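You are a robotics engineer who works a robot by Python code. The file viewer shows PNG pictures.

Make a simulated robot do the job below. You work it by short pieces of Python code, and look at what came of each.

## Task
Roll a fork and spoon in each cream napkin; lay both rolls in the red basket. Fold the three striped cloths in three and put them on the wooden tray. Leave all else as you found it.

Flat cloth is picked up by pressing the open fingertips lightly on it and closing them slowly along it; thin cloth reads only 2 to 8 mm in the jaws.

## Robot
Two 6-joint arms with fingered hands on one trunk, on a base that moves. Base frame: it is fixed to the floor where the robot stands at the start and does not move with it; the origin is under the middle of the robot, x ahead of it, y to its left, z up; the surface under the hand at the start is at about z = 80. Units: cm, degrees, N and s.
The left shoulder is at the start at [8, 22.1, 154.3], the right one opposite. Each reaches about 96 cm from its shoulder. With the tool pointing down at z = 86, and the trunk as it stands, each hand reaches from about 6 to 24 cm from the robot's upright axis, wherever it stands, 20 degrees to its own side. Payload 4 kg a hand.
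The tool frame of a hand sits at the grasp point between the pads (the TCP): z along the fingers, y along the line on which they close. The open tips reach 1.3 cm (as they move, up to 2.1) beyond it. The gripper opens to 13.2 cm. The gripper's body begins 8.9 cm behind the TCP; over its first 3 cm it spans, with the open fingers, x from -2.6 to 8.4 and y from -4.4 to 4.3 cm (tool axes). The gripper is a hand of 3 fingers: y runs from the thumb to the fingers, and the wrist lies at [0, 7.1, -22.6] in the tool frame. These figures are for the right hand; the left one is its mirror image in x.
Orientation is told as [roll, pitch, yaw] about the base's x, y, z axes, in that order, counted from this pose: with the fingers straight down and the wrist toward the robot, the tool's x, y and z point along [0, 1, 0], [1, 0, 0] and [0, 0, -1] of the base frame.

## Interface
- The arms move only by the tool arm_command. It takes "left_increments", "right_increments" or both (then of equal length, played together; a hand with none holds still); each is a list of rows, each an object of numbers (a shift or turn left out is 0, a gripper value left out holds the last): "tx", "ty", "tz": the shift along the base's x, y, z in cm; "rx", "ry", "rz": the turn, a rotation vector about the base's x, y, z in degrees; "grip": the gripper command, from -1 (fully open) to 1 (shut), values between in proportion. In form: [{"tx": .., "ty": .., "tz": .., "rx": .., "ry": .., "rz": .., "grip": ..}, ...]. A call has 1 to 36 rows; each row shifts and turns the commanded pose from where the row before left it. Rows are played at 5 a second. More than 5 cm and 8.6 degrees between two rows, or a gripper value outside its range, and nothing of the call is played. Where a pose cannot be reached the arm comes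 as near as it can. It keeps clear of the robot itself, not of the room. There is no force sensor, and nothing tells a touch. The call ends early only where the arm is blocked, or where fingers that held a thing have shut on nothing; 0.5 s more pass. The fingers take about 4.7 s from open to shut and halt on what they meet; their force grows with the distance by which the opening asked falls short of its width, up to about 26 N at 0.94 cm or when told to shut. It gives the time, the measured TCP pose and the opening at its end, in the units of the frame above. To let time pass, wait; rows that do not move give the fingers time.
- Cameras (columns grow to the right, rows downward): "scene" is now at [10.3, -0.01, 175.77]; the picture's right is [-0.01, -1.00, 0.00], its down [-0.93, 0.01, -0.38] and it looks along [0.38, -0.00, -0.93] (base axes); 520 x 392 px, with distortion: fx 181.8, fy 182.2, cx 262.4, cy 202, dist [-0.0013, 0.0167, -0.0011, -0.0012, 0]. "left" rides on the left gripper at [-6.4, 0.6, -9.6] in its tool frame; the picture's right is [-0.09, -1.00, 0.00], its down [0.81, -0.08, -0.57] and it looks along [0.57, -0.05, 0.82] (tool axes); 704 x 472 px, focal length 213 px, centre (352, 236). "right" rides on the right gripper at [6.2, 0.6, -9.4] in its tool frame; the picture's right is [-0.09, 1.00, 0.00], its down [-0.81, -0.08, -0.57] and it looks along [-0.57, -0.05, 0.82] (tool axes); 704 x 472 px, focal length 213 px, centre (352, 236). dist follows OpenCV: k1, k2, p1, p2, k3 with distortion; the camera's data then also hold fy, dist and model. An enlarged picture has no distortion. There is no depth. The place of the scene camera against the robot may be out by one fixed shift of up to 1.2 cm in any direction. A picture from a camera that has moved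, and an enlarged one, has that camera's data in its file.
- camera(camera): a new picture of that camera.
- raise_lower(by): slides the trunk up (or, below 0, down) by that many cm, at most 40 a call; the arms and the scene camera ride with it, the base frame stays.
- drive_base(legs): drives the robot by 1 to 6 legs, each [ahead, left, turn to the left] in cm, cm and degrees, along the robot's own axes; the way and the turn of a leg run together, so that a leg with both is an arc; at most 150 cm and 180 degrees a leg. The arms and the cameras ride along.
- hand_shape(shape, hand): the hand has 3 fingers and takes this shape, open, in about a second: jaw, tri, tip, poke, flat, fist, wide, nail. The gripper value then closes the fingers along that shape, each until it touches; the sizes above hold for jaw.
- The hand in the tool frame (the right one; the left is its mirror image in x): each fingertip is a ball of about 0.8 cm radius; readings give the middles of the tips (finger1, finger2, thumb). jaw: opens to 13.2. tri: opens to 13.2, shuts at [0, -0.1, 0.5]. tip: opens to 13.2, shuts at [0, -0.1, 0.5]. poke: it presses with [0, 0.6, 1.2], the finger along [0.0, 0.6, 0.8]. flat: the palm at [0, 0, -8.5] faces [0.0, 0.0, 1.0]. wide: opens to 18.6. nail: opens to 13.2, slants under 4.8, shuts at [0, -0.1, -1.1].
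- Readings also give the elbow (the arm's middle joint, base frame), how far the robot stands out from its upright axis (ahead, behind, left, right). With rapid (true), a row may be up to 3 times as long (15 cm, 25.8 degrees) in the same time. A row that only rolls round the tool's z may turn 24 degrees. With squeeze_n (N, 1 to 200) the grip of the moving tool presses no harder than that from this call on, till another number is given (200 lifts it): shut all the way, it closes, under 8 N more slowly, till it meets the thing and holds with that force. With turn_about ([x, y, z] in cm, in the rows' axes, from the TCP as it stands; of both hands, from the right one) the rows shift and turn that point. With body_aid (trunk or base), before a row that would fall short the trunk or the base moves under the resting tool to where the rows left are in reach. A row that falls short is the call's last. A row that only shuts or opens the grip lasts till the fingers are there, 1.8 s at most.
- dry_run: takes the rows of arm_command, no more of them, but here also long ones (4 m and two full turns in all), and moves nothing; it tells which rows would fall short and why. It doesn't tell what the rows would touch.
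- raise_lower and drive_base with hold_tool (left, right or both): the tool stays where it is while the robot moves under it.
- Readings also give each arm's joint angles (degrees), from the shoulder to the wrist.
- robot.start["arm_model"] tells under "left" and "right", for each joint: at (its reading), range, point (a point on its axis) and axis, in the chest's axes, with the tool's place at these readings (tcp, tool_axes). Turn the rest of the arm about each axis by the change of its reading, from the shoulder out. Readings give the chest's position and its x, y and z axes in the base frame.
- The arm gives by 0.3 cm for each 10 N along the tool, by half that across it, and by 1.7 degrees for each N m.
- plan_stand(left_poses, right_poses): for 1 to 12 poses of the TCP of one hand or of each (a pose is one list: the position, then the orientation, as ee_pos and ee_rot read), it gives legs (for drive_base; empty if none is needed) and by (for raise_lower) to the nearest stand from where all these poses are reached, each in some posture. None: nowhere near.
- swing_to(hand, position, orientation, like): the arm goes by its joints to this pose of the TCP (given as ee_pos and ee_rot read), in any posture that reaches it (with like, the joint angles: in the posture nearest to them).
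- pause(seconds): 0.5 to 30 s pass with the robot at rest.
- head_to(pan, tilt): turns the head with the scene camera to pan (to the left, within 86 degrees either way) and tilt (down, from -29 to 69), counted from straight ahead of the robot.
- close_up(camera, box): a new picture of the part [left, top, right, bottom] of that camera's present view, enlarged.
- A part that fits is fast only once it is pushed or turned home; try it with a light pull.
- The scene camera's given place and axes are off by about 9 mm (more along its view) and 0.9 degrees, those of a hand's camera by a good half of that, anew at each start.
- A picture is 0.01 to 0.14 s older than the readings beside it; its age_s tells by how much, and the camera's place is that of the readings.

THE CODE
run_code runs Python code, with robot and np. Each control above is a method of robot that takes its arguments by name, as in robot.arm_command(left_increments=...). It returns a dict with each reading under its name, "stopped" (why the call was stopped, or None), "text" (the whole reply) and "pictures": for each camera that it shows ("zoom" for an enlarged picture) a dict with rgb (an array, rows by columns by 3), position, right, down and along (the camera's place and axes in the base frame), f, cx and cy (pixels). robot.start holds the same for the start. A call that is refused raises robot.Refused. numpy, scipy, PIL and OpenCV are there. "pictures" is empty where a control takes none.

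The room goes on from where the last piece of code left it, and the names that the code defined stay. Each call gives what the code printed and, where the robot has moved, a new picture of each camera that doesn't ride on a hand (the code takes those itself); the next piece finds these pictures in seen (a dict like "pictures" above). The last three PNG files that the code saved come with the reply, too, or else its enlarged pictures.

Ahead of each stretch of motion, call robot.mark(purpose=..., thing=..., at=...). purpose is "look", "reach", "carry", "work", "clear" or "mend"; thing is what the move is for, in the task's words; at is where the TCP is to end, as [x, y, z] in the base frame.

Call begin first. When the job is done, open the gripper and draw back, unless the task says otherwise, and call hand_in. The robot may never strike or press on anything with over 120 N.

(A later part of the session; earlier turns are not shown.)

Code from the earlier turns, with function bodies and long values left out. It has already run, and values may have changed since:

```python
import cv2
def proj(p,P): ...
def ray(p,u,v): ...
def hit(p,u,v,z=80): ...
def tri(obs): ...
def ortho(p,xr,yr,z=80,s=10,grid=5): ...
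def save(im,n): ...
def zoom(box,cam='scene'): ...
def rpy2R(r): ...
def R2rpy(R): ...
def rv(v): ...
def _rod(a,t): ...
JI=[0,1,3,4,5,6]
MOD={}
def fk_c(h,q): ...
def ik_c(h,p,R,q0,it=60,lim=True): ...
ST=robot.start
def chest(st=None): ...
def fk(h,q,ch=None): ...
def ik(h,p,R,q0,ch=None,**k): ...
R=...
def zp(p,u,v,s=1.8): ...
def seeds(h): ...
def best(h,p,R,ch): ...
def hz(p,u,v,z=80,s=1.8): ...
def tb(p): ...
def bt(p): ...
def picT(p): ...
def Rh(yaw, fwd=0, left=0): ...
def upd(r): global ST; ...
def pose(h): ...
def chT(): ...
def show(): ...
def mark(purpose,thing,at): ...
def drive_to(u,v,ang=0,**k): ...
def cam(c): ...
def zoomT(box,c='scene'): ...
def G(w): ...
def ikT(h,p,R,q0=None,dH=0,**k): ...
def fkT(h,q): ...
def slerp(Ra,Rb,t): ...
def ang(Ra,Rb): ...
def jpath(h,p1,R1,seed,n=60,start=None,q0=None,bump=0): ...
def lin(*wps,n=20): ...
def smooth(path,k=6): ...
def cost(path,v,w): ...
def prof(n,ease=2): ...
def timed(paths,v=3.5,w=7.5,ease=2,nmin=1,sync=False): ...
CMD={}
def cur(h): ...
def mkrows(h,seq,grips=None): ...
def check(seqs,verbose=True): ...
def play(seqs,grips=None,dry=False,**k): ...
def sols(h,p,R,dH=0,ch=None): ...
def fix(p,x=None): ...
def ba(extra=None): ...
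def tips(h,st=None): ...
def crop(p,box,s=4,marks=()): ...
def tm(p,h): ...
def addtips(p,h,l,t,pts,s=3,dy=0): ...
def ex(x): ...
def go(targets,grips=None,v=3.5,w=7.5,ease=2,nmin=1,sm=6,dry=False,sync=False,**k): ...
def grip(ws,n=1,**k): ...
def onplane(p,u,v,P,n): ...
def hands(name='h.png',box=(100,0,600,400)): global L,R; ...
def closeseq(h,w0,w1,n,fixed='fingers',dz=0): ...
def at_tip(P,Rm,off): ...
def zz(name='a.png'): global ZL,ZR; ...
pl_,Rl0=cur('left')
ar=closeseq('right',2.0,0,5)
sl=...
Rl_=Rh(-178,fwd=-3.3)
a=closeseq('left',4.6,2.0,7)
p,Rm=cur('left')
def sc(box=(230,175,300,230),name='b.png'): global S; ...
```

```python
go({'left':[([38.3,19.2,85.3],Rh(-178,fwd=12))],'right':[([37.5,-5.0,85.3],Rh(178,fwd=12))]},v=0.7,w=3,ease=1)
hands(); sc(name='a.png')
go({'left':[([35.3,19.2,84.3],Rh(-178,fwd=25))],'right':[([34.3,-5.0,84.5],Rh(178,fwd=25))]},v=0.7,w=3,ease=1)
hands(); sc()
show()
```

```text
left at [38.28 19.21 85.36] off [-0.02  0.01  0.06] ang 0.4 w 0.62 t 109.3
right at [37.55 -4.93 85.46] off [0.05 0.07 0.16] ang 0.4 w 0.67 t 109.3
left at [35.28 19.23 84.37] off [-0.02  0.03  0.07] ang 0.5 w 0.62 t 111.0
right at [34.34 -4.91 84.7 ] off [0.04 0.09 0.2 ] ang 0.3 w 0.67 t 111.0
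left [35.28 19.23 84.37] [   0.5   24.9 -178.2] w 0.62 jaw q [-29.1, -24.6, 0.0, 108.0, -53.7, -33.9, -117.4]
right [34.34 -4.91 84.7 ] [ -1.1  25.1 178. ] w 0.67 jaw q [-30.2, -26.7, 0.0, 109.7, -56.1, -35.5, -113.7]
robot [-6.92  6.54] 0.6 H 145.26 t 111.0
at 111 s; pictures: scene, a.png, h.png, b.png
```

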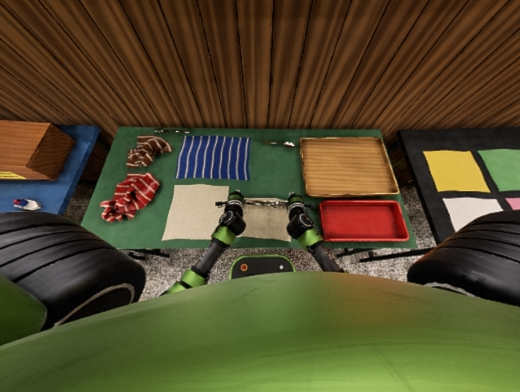

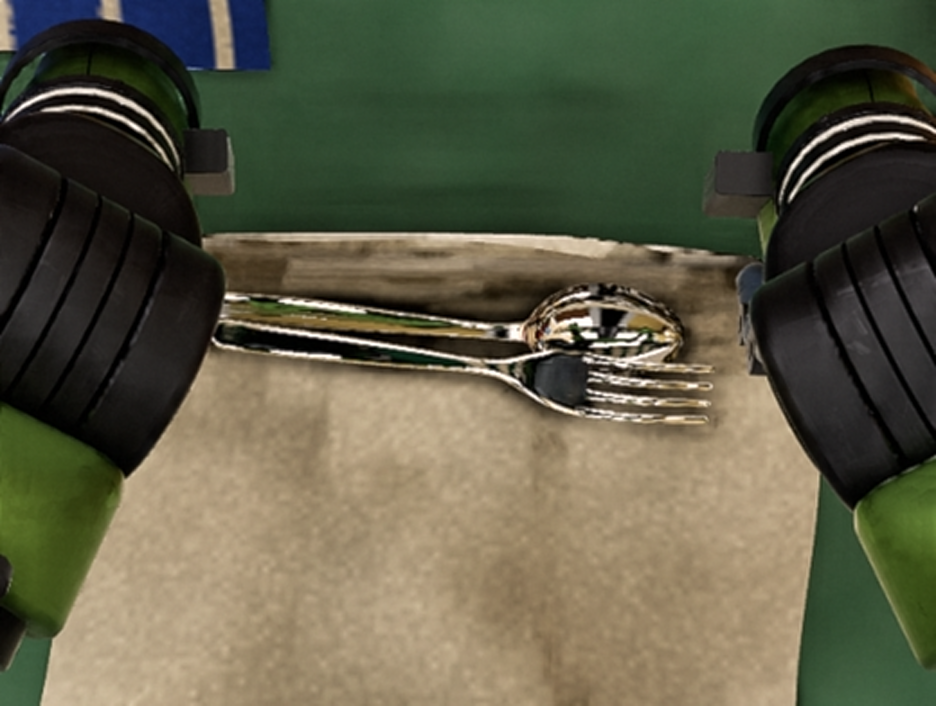

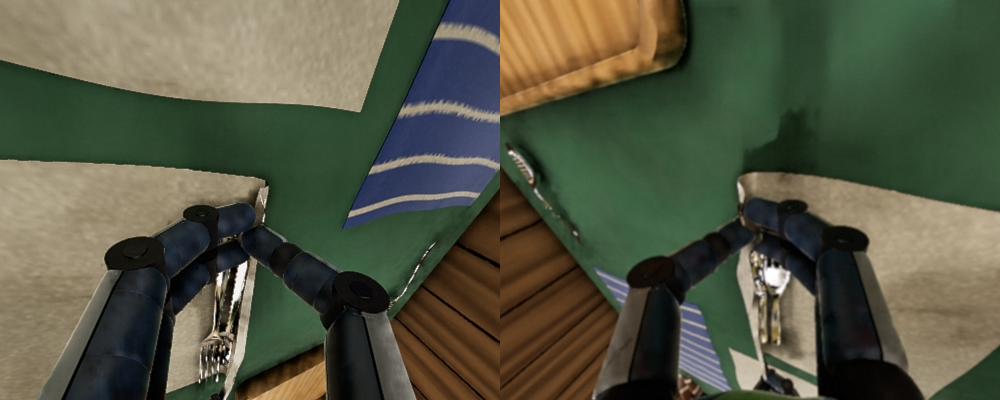

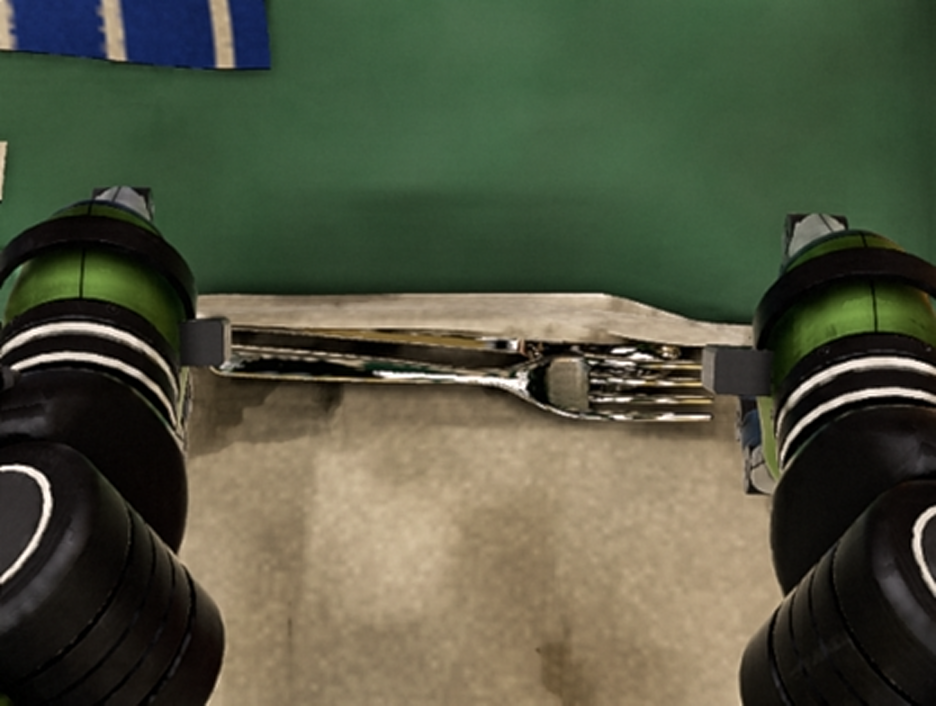

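```python
go({'left':[([33.3,19.5,83.0],Rh(-178,fwd=30))],'right':[([32.8,-5.2,83.0],Rh(178,fwd=30))]},v=0.6,w=3,ease=1)
hands(); sc()
ZL=zoomT([230,160,450,400],'left'); ZR=zoomT([250,160,470,400],'right'); save(np.vstack([ZL['rgb'],ZR['rgb']]),'a.png')
```

```text
left at [33.25 19.4  83.07] off [-0.05 -0.1   0.07] ang 0.4 w 0.62 t 112.7
right at [32.86 -5.08 83.24] off [0.06 0.12 0.24] ang 0.6 w 0.67 t 112.7
at 113 s; pictures: scene, h.png, b.png, a.png
```

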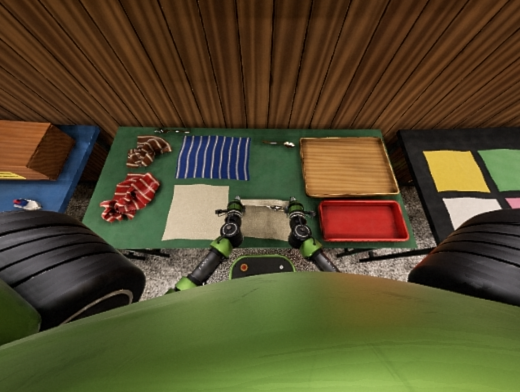

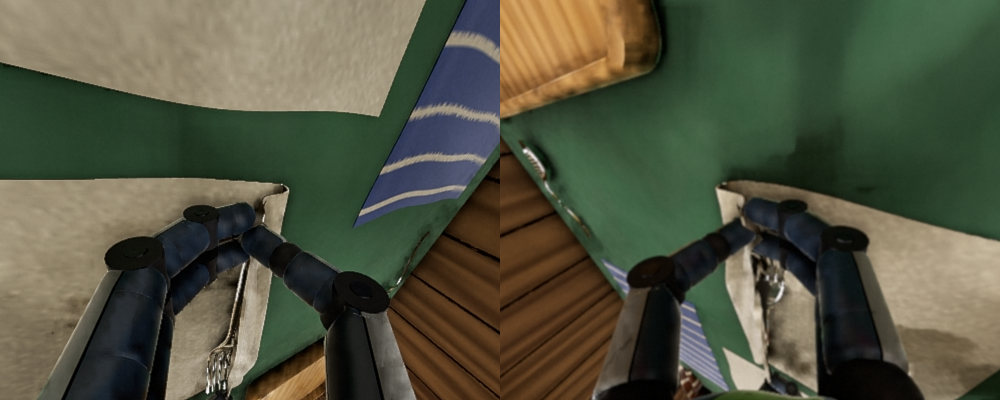

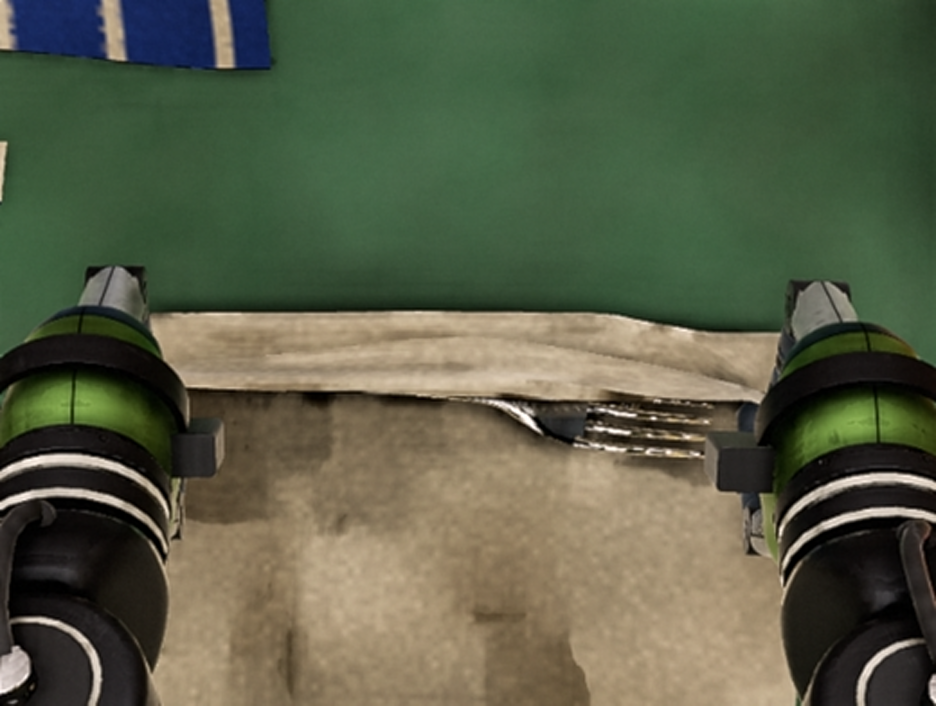

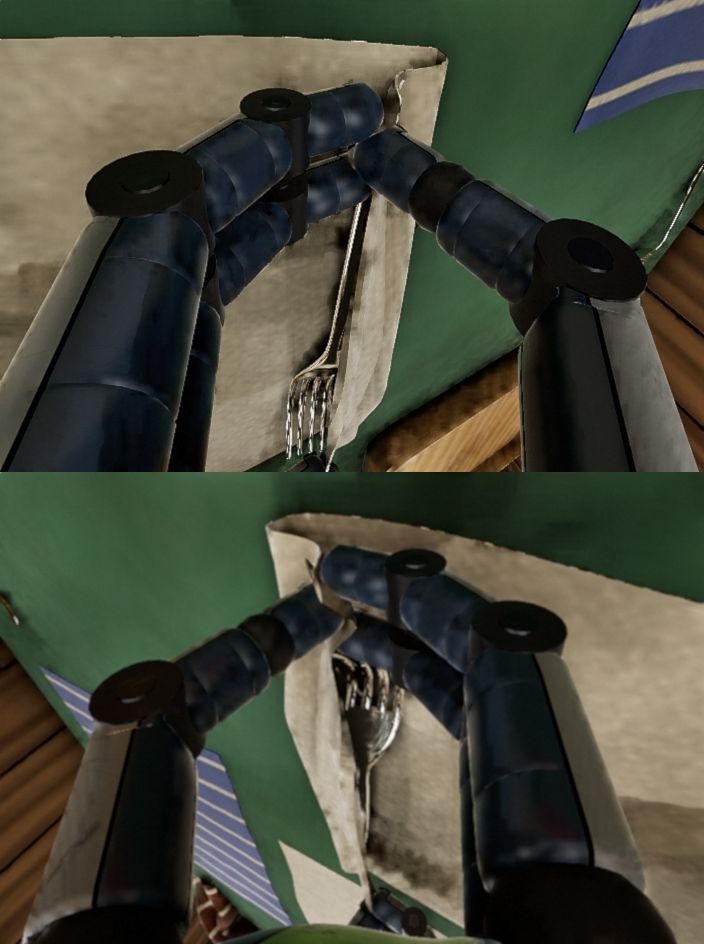

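```python
go({'left':[([32.5,19.5,82.6],Rh(-178,fwd=30))],'right':[([32.0,-5.2,82.7],Rh(178,fwd=30))]},v=0.5,w=3,ease=0)
mark('clear','cream napkin',[30,23,84])
p,Rm=cur('left')
seq=[(p+np.array([0.1,0,0.1])*(i+1),Rm) for i in range(4)]
play({'left':seq},{'left':[0.8,1.4,2.0,2.0]})
hands('a.png')
go({'left':[([30.5,21.5,83.0],Rm),([29.5,24,84],Rm)]},v=0.8,ease=1)
hands(); sc()
```

```text
left at [32.47 19.4  82.68] off [-0.03 -0.1   0.08] ang 0.5 w 0.62 t 113.7
right at [32.08 -5.09 82.95] off [0.08 0.11 0.25] ang 0.6 w 0.67 t 113.7
left at [32.84 19.61 83.02] off [-0.06  0.11  0.02] ang 0.4 w 2.05 t 114.8
left at [29.52 24.11 84.06] off [0.02 0.11 0.06] ang 0.4 w 1.93 t 117.8
at 118 s; pictures: scene, a.png, h.png, b.png
```

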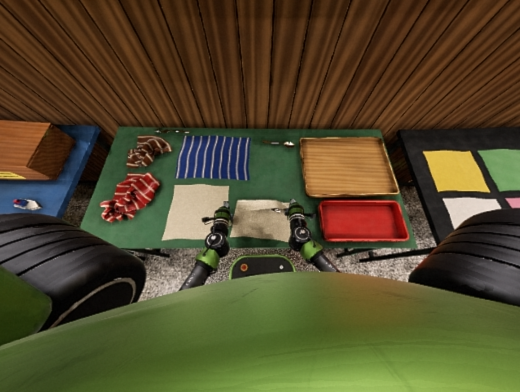

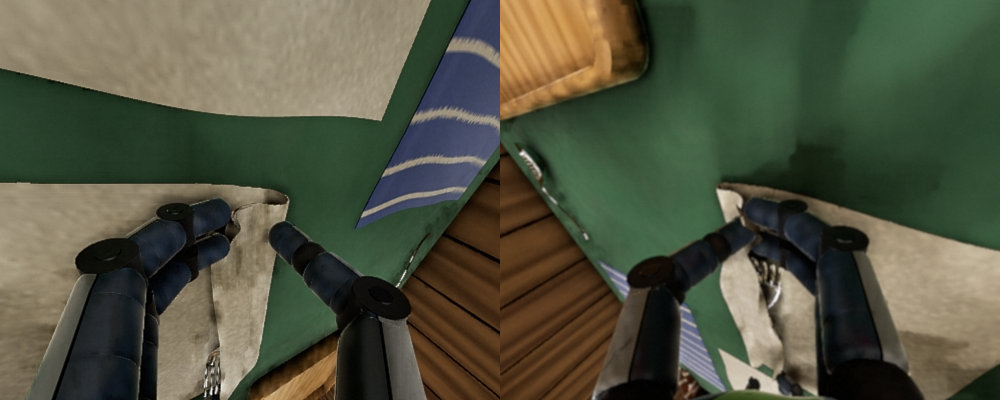

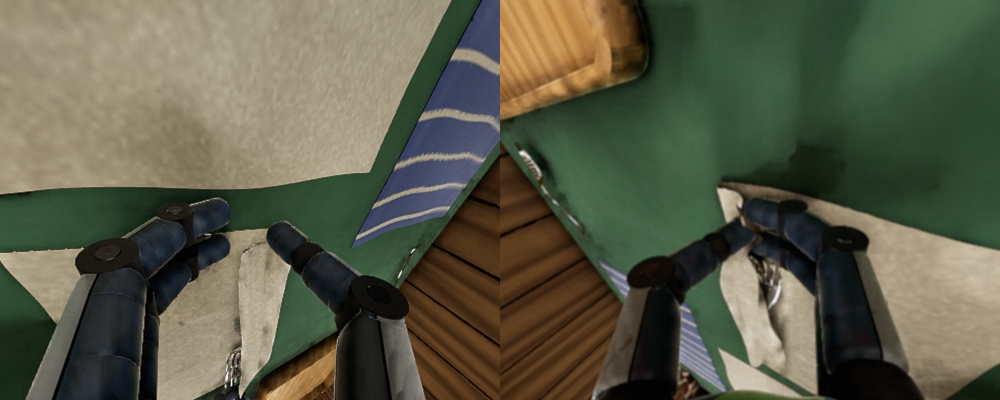

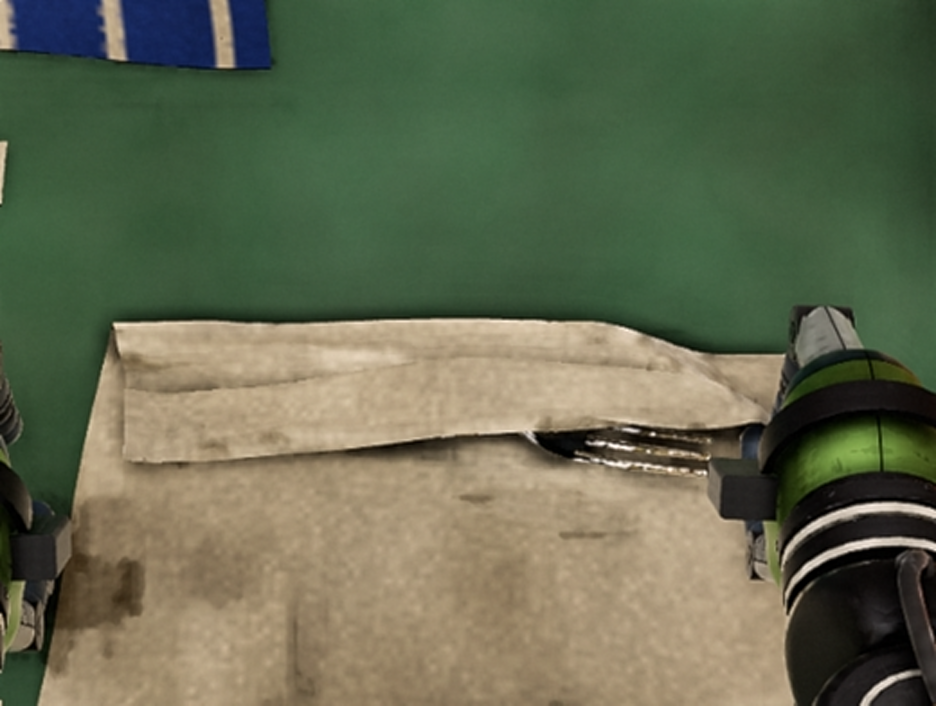

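```python
mark('clear','cream napkin',[27,-8,87])
p,Rm=cur('right')
play({'right':[(p+np.array([0.1,0,0.1])*(i+1),Rm) for i in range(4)]},{'right':[0.8,1.4,2.0,2.0]})
go({'right':[([30.3,-7.2,83.2],Rm),([29,-9.5,84.5],Rm),([27,-8,88],Rh(178,fwd=15))],'left':[([27,23,88],Rh(-178,fwd=15))]},v=1.2,ease=1)
hands(); sc((222,180,310,250))
save(ortho(fix(S),(10,44),(-10,28),z=80.3,s=24,grid=2),'a.png'); show()
```

```text
right at [32.35 -5.21 83.23] off [-0.05 -0.01  0.13] ang 0.5 w 2.12 t 118.8
right at [27.01 -8.02 88.11] off [ 0.01 -0.02  0.11] ang 0.4 w 2.09 t 122.1
left at [27.   23.12 87.94] off [-0.    0.12 -0.06] ang 0.3 w 1.93 t 122.1
left [27.   23.12 87.94] [   0.4   15.3 -177.9] w 1.93 jaw q [-25.3, -36.1, 0.0, 124.3, -33.7, -41.0, -137.1]
right [27.01 -8.02 88.11] [ -0.8  15.2 178. ] w 2.09 jaw q [-28.1, -36.2, 0.0, 124.6, -36.8, -43.5, -132.3]
robot [-6.92  6.54] 0.6 H 145.26 t 122.1
at 122 s; pictures: scene, h.png, b.png, a.png
```

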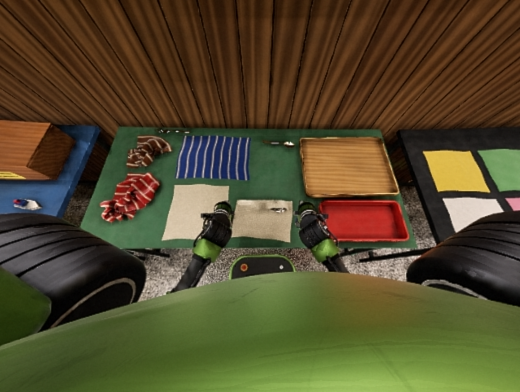

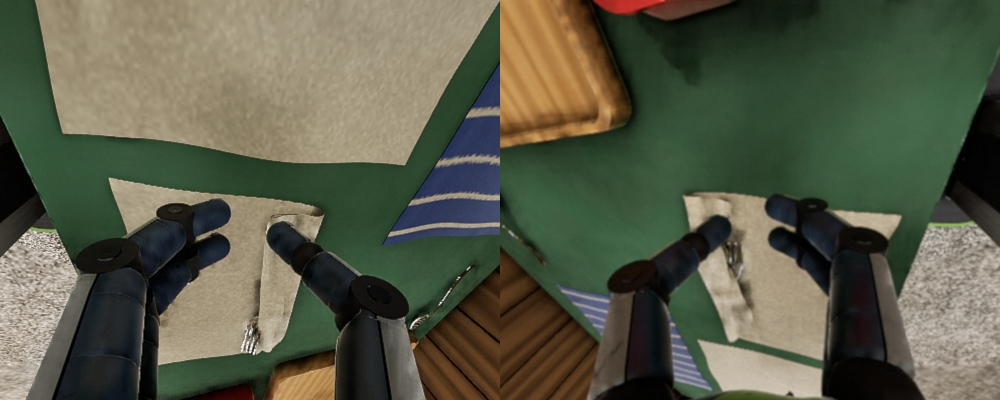

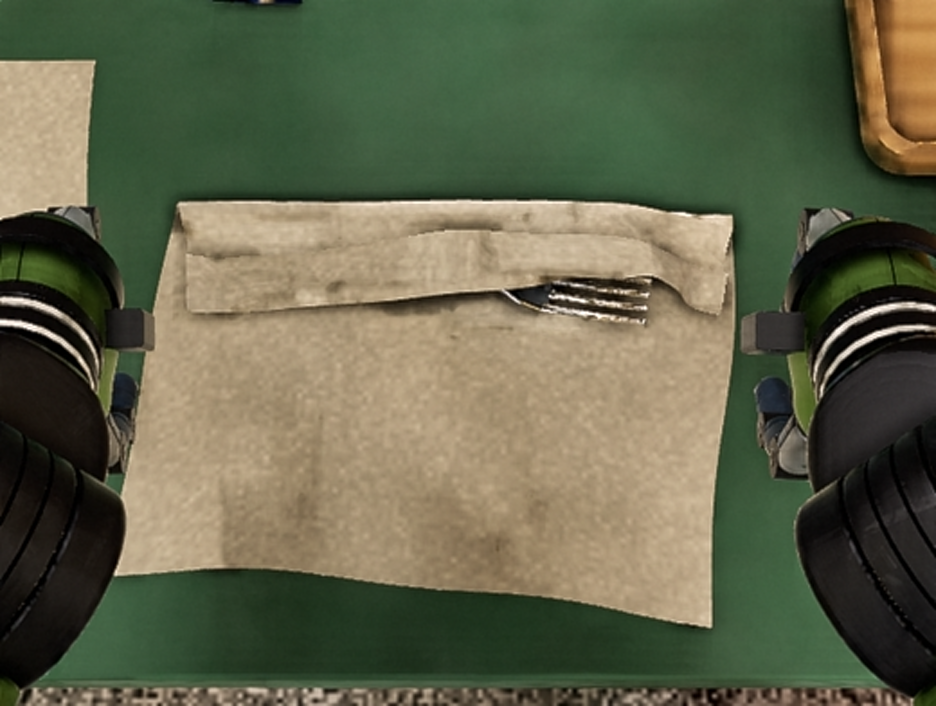

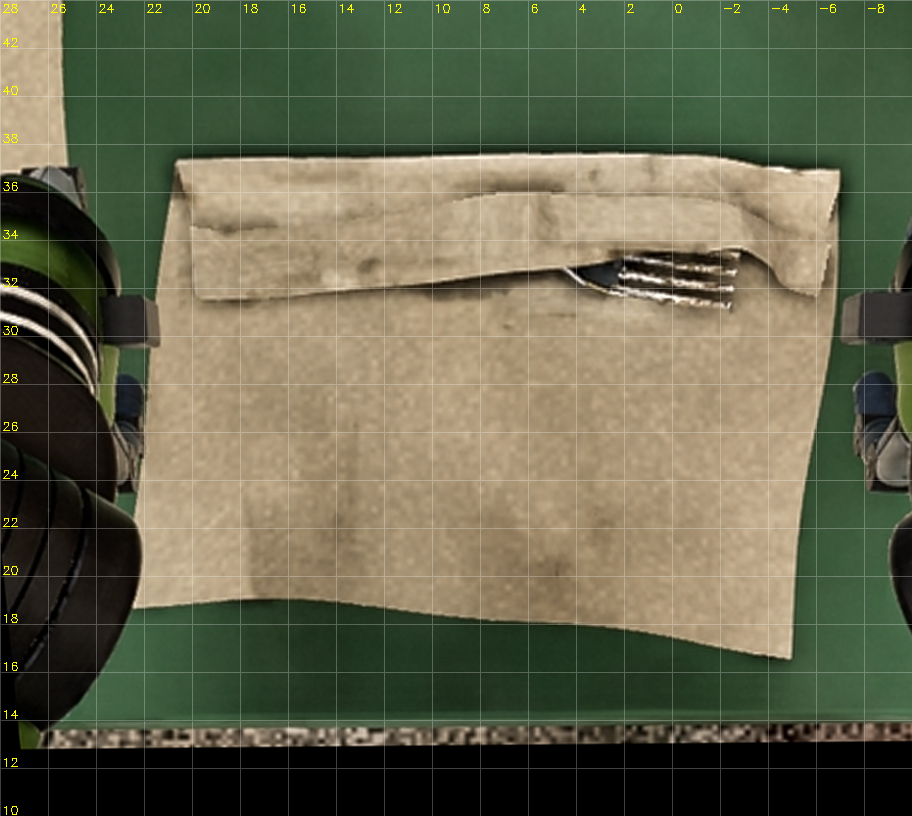

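```python
def tipoff(w,which):  # tip centres in tool frame for jaw
    s=w/2+0.85
    return np.array([0,-s,0.4]) if which=='thumb' else np.array([0,s,0.5])
def test(h,poses,ru,rvv,H=None,q0=None):
    ch=(np.array([ru+0.5,rvv,H or ST['chest position'][2]]),np.eye(3)); q=np.array(q0 if q0 is not None else ST[h+'_joint angles']); rg=MOD[h]['rng']
    for p,Rm in poses:
        q,e=ik(h,p,Rm,q,ch); pts=fk(h,q,ch)[2]
        print(h,np.round(p,1),'e %.2f'%e,'mg %.0f'%np.minimum(q-rg[:,0],rg[:,1]-q)[JI].min(),np.round(q),'elbow',np.round(pts[2]),'wrist',np.round(pts[4]))
for ru in (-22,):
  test('left',[at_tip([22.7,19.5,81],Rh(-178,20),tipoff(8.5,'thumb')),at_tip([16.2,19.5,81],Rh(-178,20),tipoff(8.5,'thumb')),at_tip([16.2,19.5,81],Rh(-178,32),tipoff(2.2,'thumb')),([15.3,19.5,81.5],Rh(-178,0)),([26,19.5,90],Rh(-178,-15)),([35.2,19.5,82],Rh(-178,-30))],ru,6.5)
  test('right',[at_tip([16.2,-2.7,81],Rh(178,32),tipoff(2.2,'thumb')),([35.2,-4,82],Rh(178,-30))],ru,6.5)
```

```text
left [17.8 19.3 79.6] e 0.00 mg 41 [ -29.  -25.    0.  102.  -54.  -33. -114.] elbow [-25.  35. 110.] wrist [ 3. 19. 98.]
left [11.3 19.3 79.6] e 0.00 mg 33 [-41. -33.   0. 106. -63. -41. -98.] elbow [-27.  40. 112.] wrist [-3. 19. 98.]
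left [14.3 19.4 80.3] e 0.00 mg 34 [-42. -32.   0. 101. -86. -41. -77.] elbow [-26.  40. 111.] wrist [-4. 19. 96.]
left [15.3 19.5 81.5] e 0.00 mg 24 [ -23.  -21.    0.  109.  -20.  -53. -148.] elbow [-23.  32. 109.] wrist [  8.  19. 104.]
left [26.  19.5 90. ] e 0.02 mg 7 [ -13.    3.    0.  102.   -7.  -81. -165.] elbow [ -8.  27. 108.] wrist [ 25.  19. 114.]
left [35.2 19.5 82. ] e 0.01 mg 4 [ -10.   30.    0.   50.   -3.  -70. -168.] elbow [  8.  25. 115.] wrist [ 40.  19. 105.]
right [14.3 -2.6 80.3] e 0.00 mg 38 [-52. -28.   0.  99. -82. -51. -79.] elbow [-23. -27. 110.] wrist [-4. -2. 96.]
right [35.2 -4.  82. ] e 0.00 mg 7 [ -12.   31.    0.   47.   -4.  -70. -165.] elbow [  8. -11. 115.] wrist [ 40.  -4. 105.]
at 122 s; pictures: none, as the robot has not moved
```

```python
mark('reach','cream napkin',[16,-2.7,80])
drive_to(-22,7.5); CMD.clear()
Rl_=Rh(-178,20); Rr_=Rh(178,20); T85=tipoff(8.5,'thumb')
go({'left':[at_tip([22.4,19.8,83.5],Rl_,T85)],'right':[at_tip([20.5,-2.4,83.5],Rr_,T85)]},{'left':8.5,'right':8.5},v=1.0,nmin=11)
print(tips('left'),tips('right')); show()
hands()
save(np.hstack([ortho(fix(L),(8,34),(10,28),z=80.25,s=28,grid=2),ortho(fix(R),(8,34),(-10,8),z=80.25,s=28,grid=2)]),'a.png')
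```

```text
left at [17.68 19.56 82.04] off [ 0.21 -0.06 -0.09] ang 0.3 w 8.65 t 127.0
right at [15.74 -2.28 82.1 ] off [ 0.17 -0.06 -0.03] ang 0.3 w 8.56 t 127.0
[[13.06719117 20.62241014 79.80023989]
 [13.28418661 18.10794121 79.80792016]
 [22.72446151 19.78723965 83.36861765]] [[11.24316675 -3.34333366 79.85227589]
 [11.21007376 -0.83198775 79.97656019]
 [20.76271012 -2.5204494  83.45356118]]
left [17.68 19.56 82.04] [   0.8   19.7 -177.9] w 8.65 jaw q [-30.4, -24.9, 0.0, 106.5, -49.1, -36.8, -119.1]
right [15.74 -2.28 82.1 ] [ -0.7  19.7 177.8] w 8.56 jaw q [-37.2, -26.0, 0.0, 107.3, -54.0, -42.3, -111.6]
robot [-22.9   7.7] 0.3 H 145.26 t 127.0
at 127 s; pictures: scene, h.png, a.png
```

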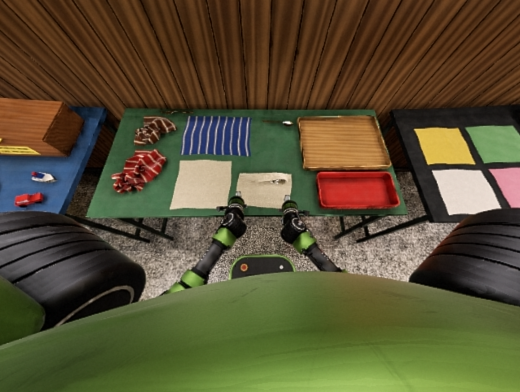

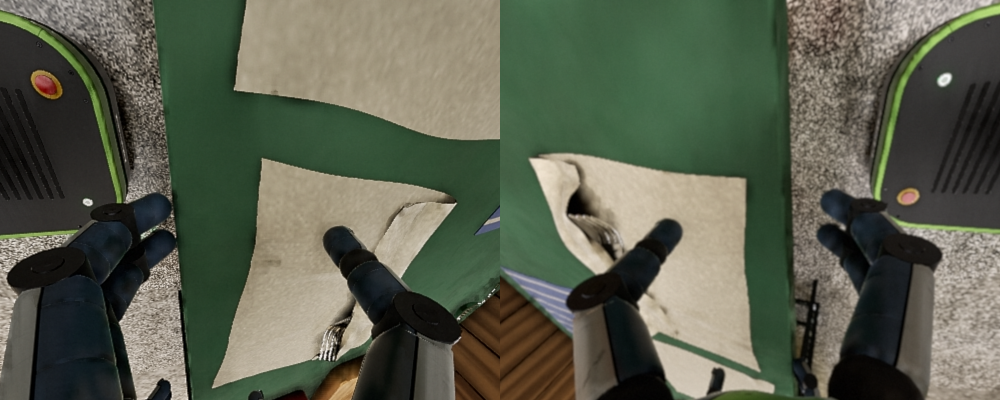

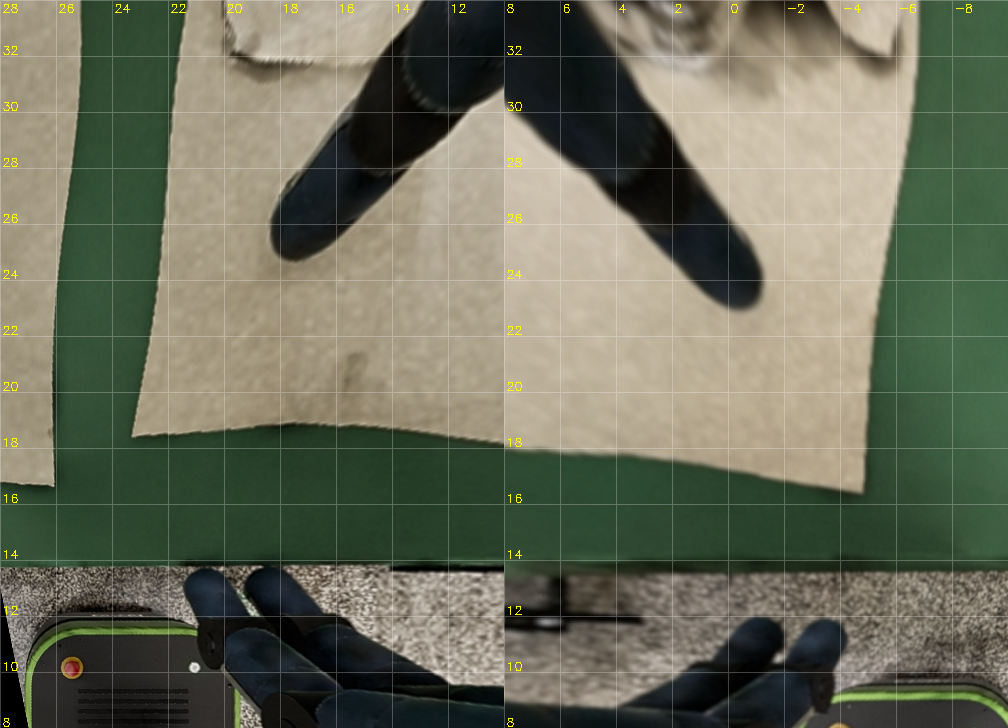

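```python
CMD.clear()
mark('work','cream napkin',[10.5,-2.4,79.5])
go({'left':[at_tip([22.1,19.9,83.3],Rl_,T85),at_tip([22.1,19.9,80.85],Rl_,T85)],'right':[at_tip([20.3,-2.3,83.3],Rr_,T85),at_tip([20.3,-2.3,80.8],Rr_,T85)]},v=0.7,ease=1,sm=2)
print(tips('left')[2],tips('right')[2])
go({'left':[at_tip([15.4,19.6,80.85],Rl_,T85)],'right':[at_tip([15.4,-2.6,80.8],Rr_,T85)]},v=0.7,ease=1)
print(tips('left')[2],tips('right')[2])
hands()
save(np.hstack([ortho(fix(L),(8,34),(10,28),z=80.25,s=28,grid=2),ortho(fix(R),(8,34),(-10,8),z=80.25,s=28,grid=2)]),'a.png')
```

```text
left at [17.13 19.75 79.55] off [-0.05  0.03  0.07] ang 0.2 w 8.67 t 128.7
right at [15.33 -2.11 79.46] off [-0.04  0.01  0.03] ang 0.4 w 8.58 t 128.7
[22.15626289 19.97679895 80.92261477] [20.33837236 -2.35305388 80.86613917]
left at [10.46 19.49 79.52] off [-0.01  0.06  0.04] ang 0.3 w 8.46 t 131.4
right at [10.49 -2.36 79.46] off [0.02 0.06 0.03] ang 0.3 w 8.44 t 131.4
[15.37376408 19.67913156 80.83871351] [15.46024889 -2.50823933 80.8182197 ]
at 131 s; pictures: scene, h.png, a.png
```

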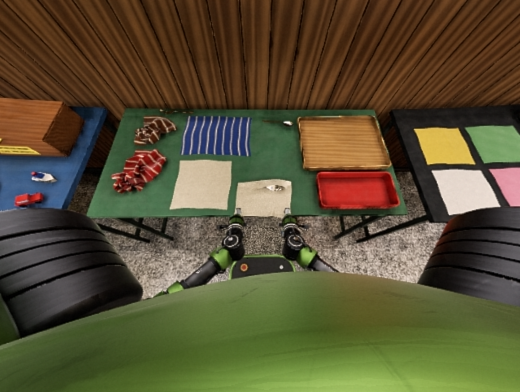

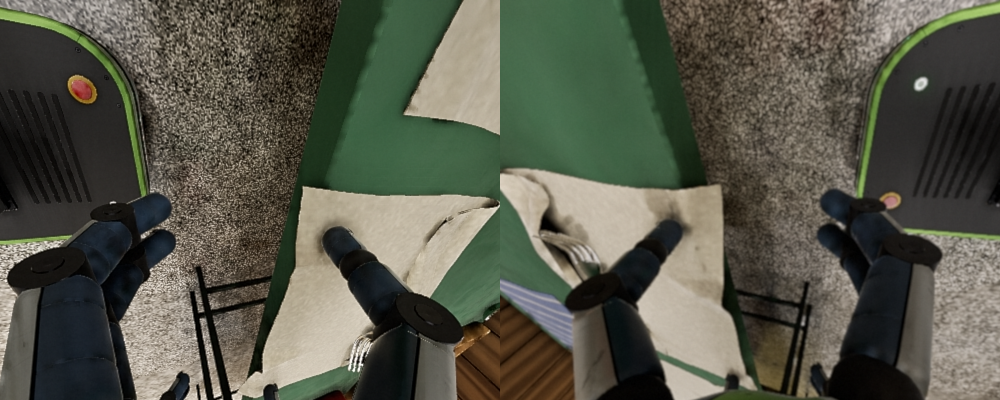

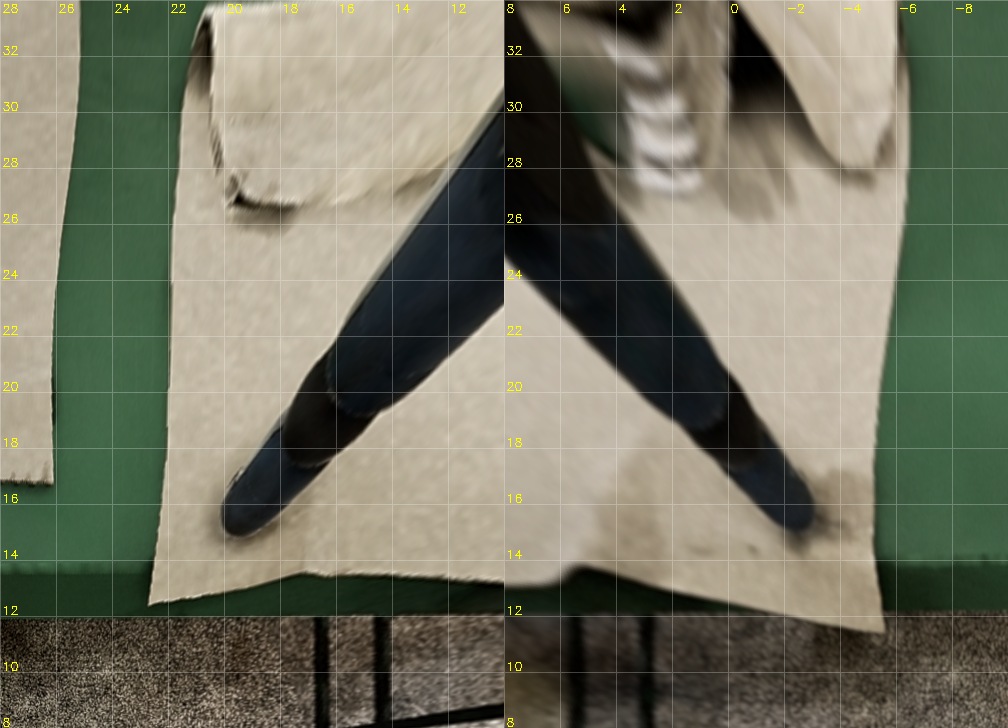

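```python
seq=[at_tip(P,Rl_,T85) for P in ([15.6,19.7,81.3],[16.3,19.9,81.4],[16.7,20.0,81.1],[16.7,20.0,80.72],[16.7,20.0,80.72],[16.3,20.0,80.72],[15.85,20.0,80.72],[15.4,20.0,80.72])]
play({'left':seq})
print(tips('left'),tips('right'))
hands()
save(np.hstack([ortho(fix(L),(8,34),(10,28),z=80.15,s=28,grid=2),ortho(fix(R),(8,34),(-10,8),z=80.15,s=28,grid=2)]),'a.png')
```

```text
left at [10.49 19.81 79.47] off [ 0.01 -0.01  0.12] ang 0.3 w 8.53 t 133.6
[[ 5.89590396 20.87629291 77.1824792 ]
 [ 6.1128122  18.36182078 77.19146499]
 [15.4354036  19.89672353 80.82201085]] [[ 6.00306759 -3.44144979 77.15350282]
 [ 5.96889575 -0.93006244 77.27665253]
 [15.44801842 -2.52527354 80.78954804]]
at 134 s; pictures: scene, h.png, a.png
```

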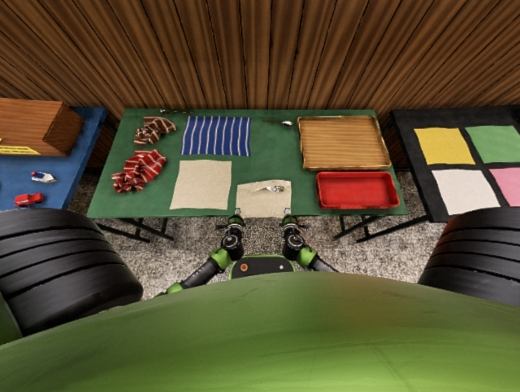

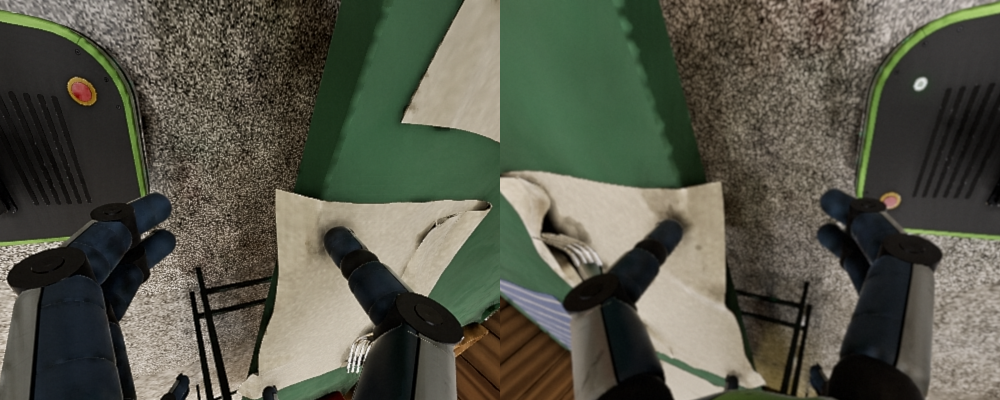

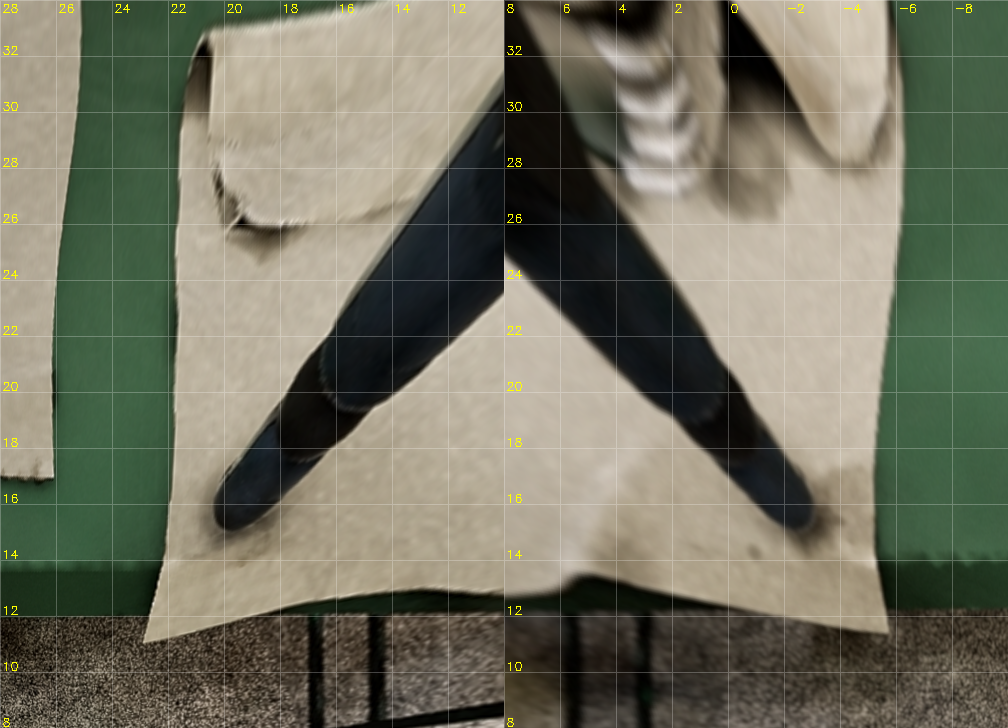

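```python
sc((225,175,305,235))
ZL=zoomT([280,340,400,430],'left'); ZR=zoomT([310,340,430,430],'right'); save(np.vstack([ZL['rgb'],ZR['rgb']]),'a.png')
```

```text
at 134 s; pictures: b.png, a.png
```

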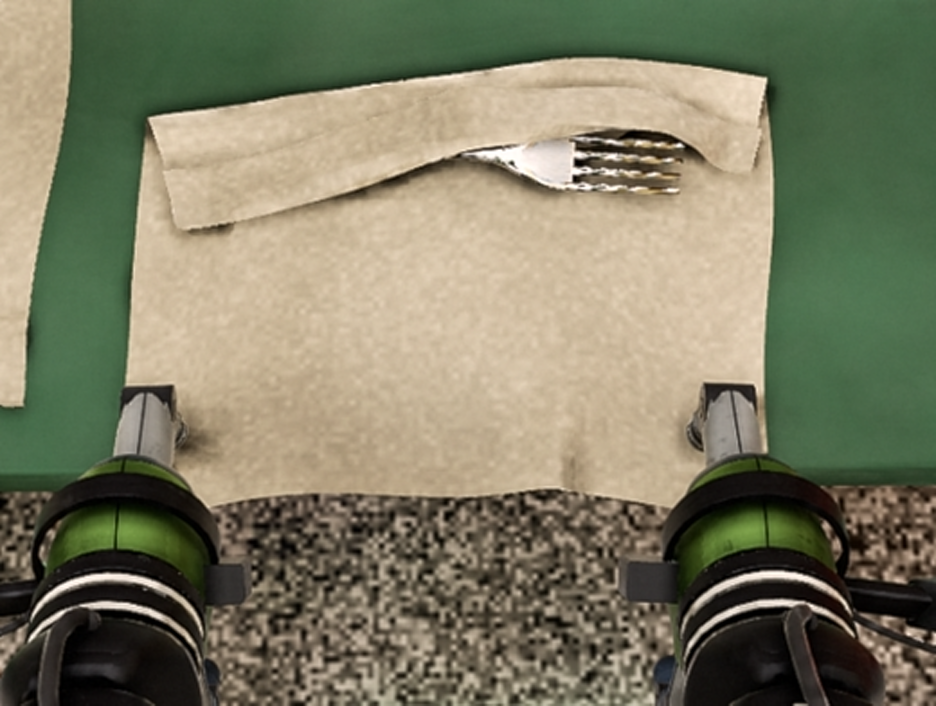

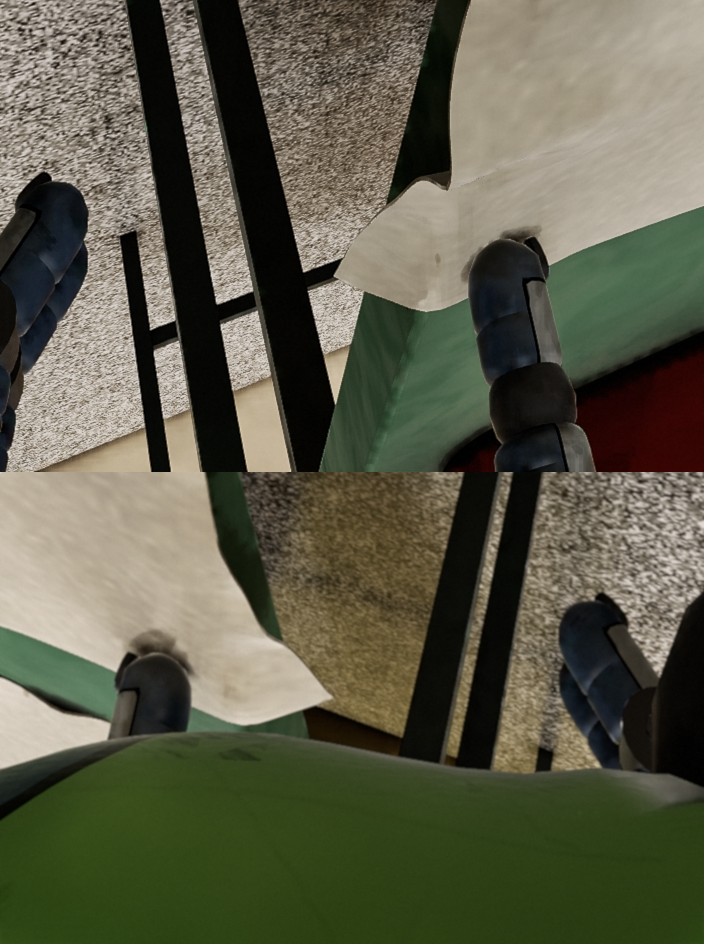

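```python
def edge_pinch(hs,wps):
    # hs: {hand:(u,v,yaw)}; wps: list of (theta,w,zthumb,nrows)
    seq={h:[] for h in hs}; ws=[]
    for a,b in zip(wps[:-1],wps[1:]):
        for t in np.linspace(0,1,b[3]+1)[1:]:
            th,w,z=[a[i]+(b[i]-a[i])*t for i in range(3)]; ws.append(w)
            for h,(u,v,yaw) in hs.items(): seq[h].append(at_tip([u,v,z],Rh(yaw,th),tipoff(w,'thumb')))
    assert check(seq,False)
    return play(seq,{h:ws for h in hs})
hs={'left':(15.4,20.0,-178),'right':(15.4,-2.6,178)}
edge_pinch(hs,[(20,8.5,80.8,0),(38,3.0,80.9,11),(38,1.9,80.9,3),(-5,1.7,81.05,8)])
print(tips('left'),tips('right'))
hands(); zz()
```

```text
left at [13.72 19.95 81.63] off [-0.02  0.01  0.03] ang 0.4 w 1.84 t 138.8
right at [13.76 -2.52 81.66] off [0.01 0.02 0.06] ang 0.3 w 1.89 t 138.8
[[11.99041267 21.08421932 81.29089364]
 [12.01006582 18.66372567 81.2332371 ]
 [15.44293904 20.04372629 81.08033273]] [[12.08131018 -3.67838771 81.32553291]
 [12.12982579 -1.2886251  81.26825367]
 [15.61463991 -2.55101237 80.96206918]]
at 139 s; pictures: scene, h.png, a.png
```

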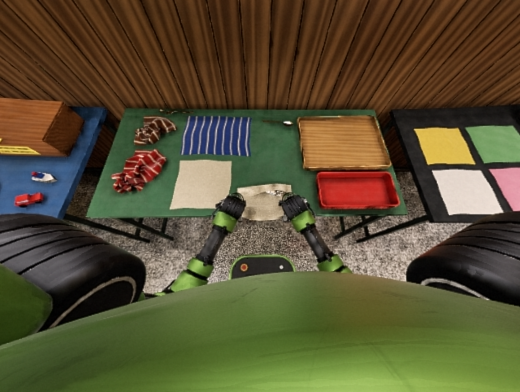

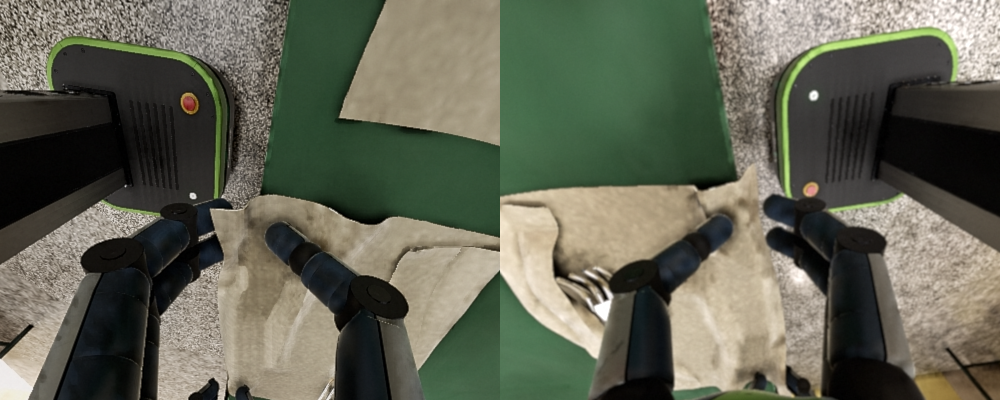

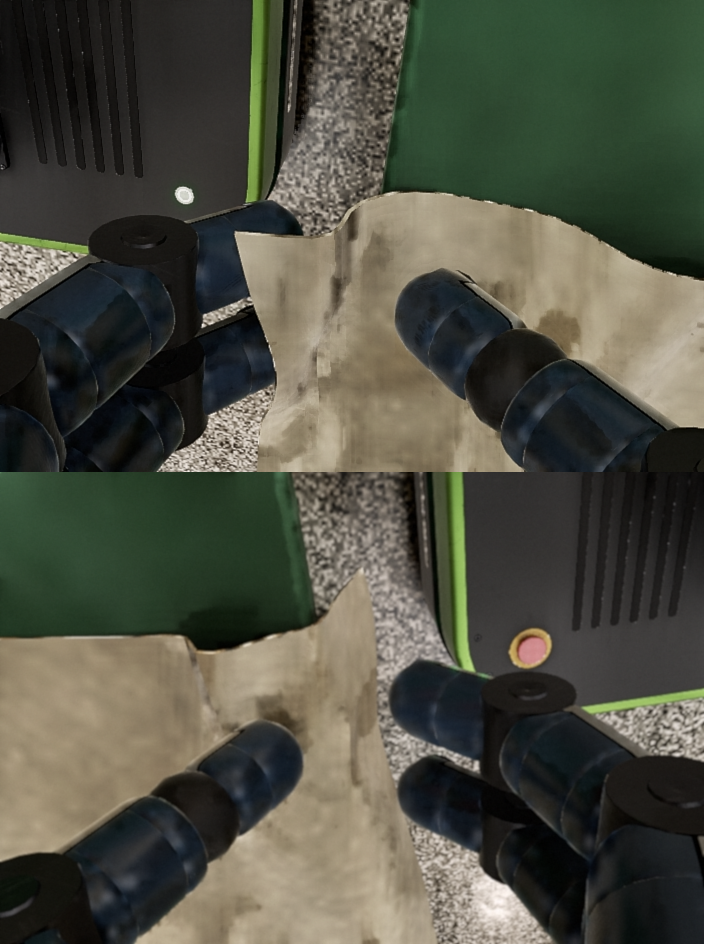

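```python
edge_pinch({'left':hs['left']},[(-5,1.7,81.05,0),(-5,0,81.2,4),(-5,0,81.2,2)])
print(ST['left_fingertips'])
hands(); sc((225,175,305,235))
ZL=zoomT([280,320,420,420],'left'); ZR=zoomT([290,130,450,290],'right'); save(np.vstack([ZL['rgb'],ZR['rgb']]),'a.png')
```

```text
left at [14.59 19.96 81.72] off [ 0.   -0.01  0.05] ang 0.4 w 0.16 t 141.4
[[-1.22, 0.4, 0.23], [1.18, 0.29, 0.33], [0.02, -0.35, 0.12]]
at 142 s; pictures: scene, h.png, b.png, a.png
```

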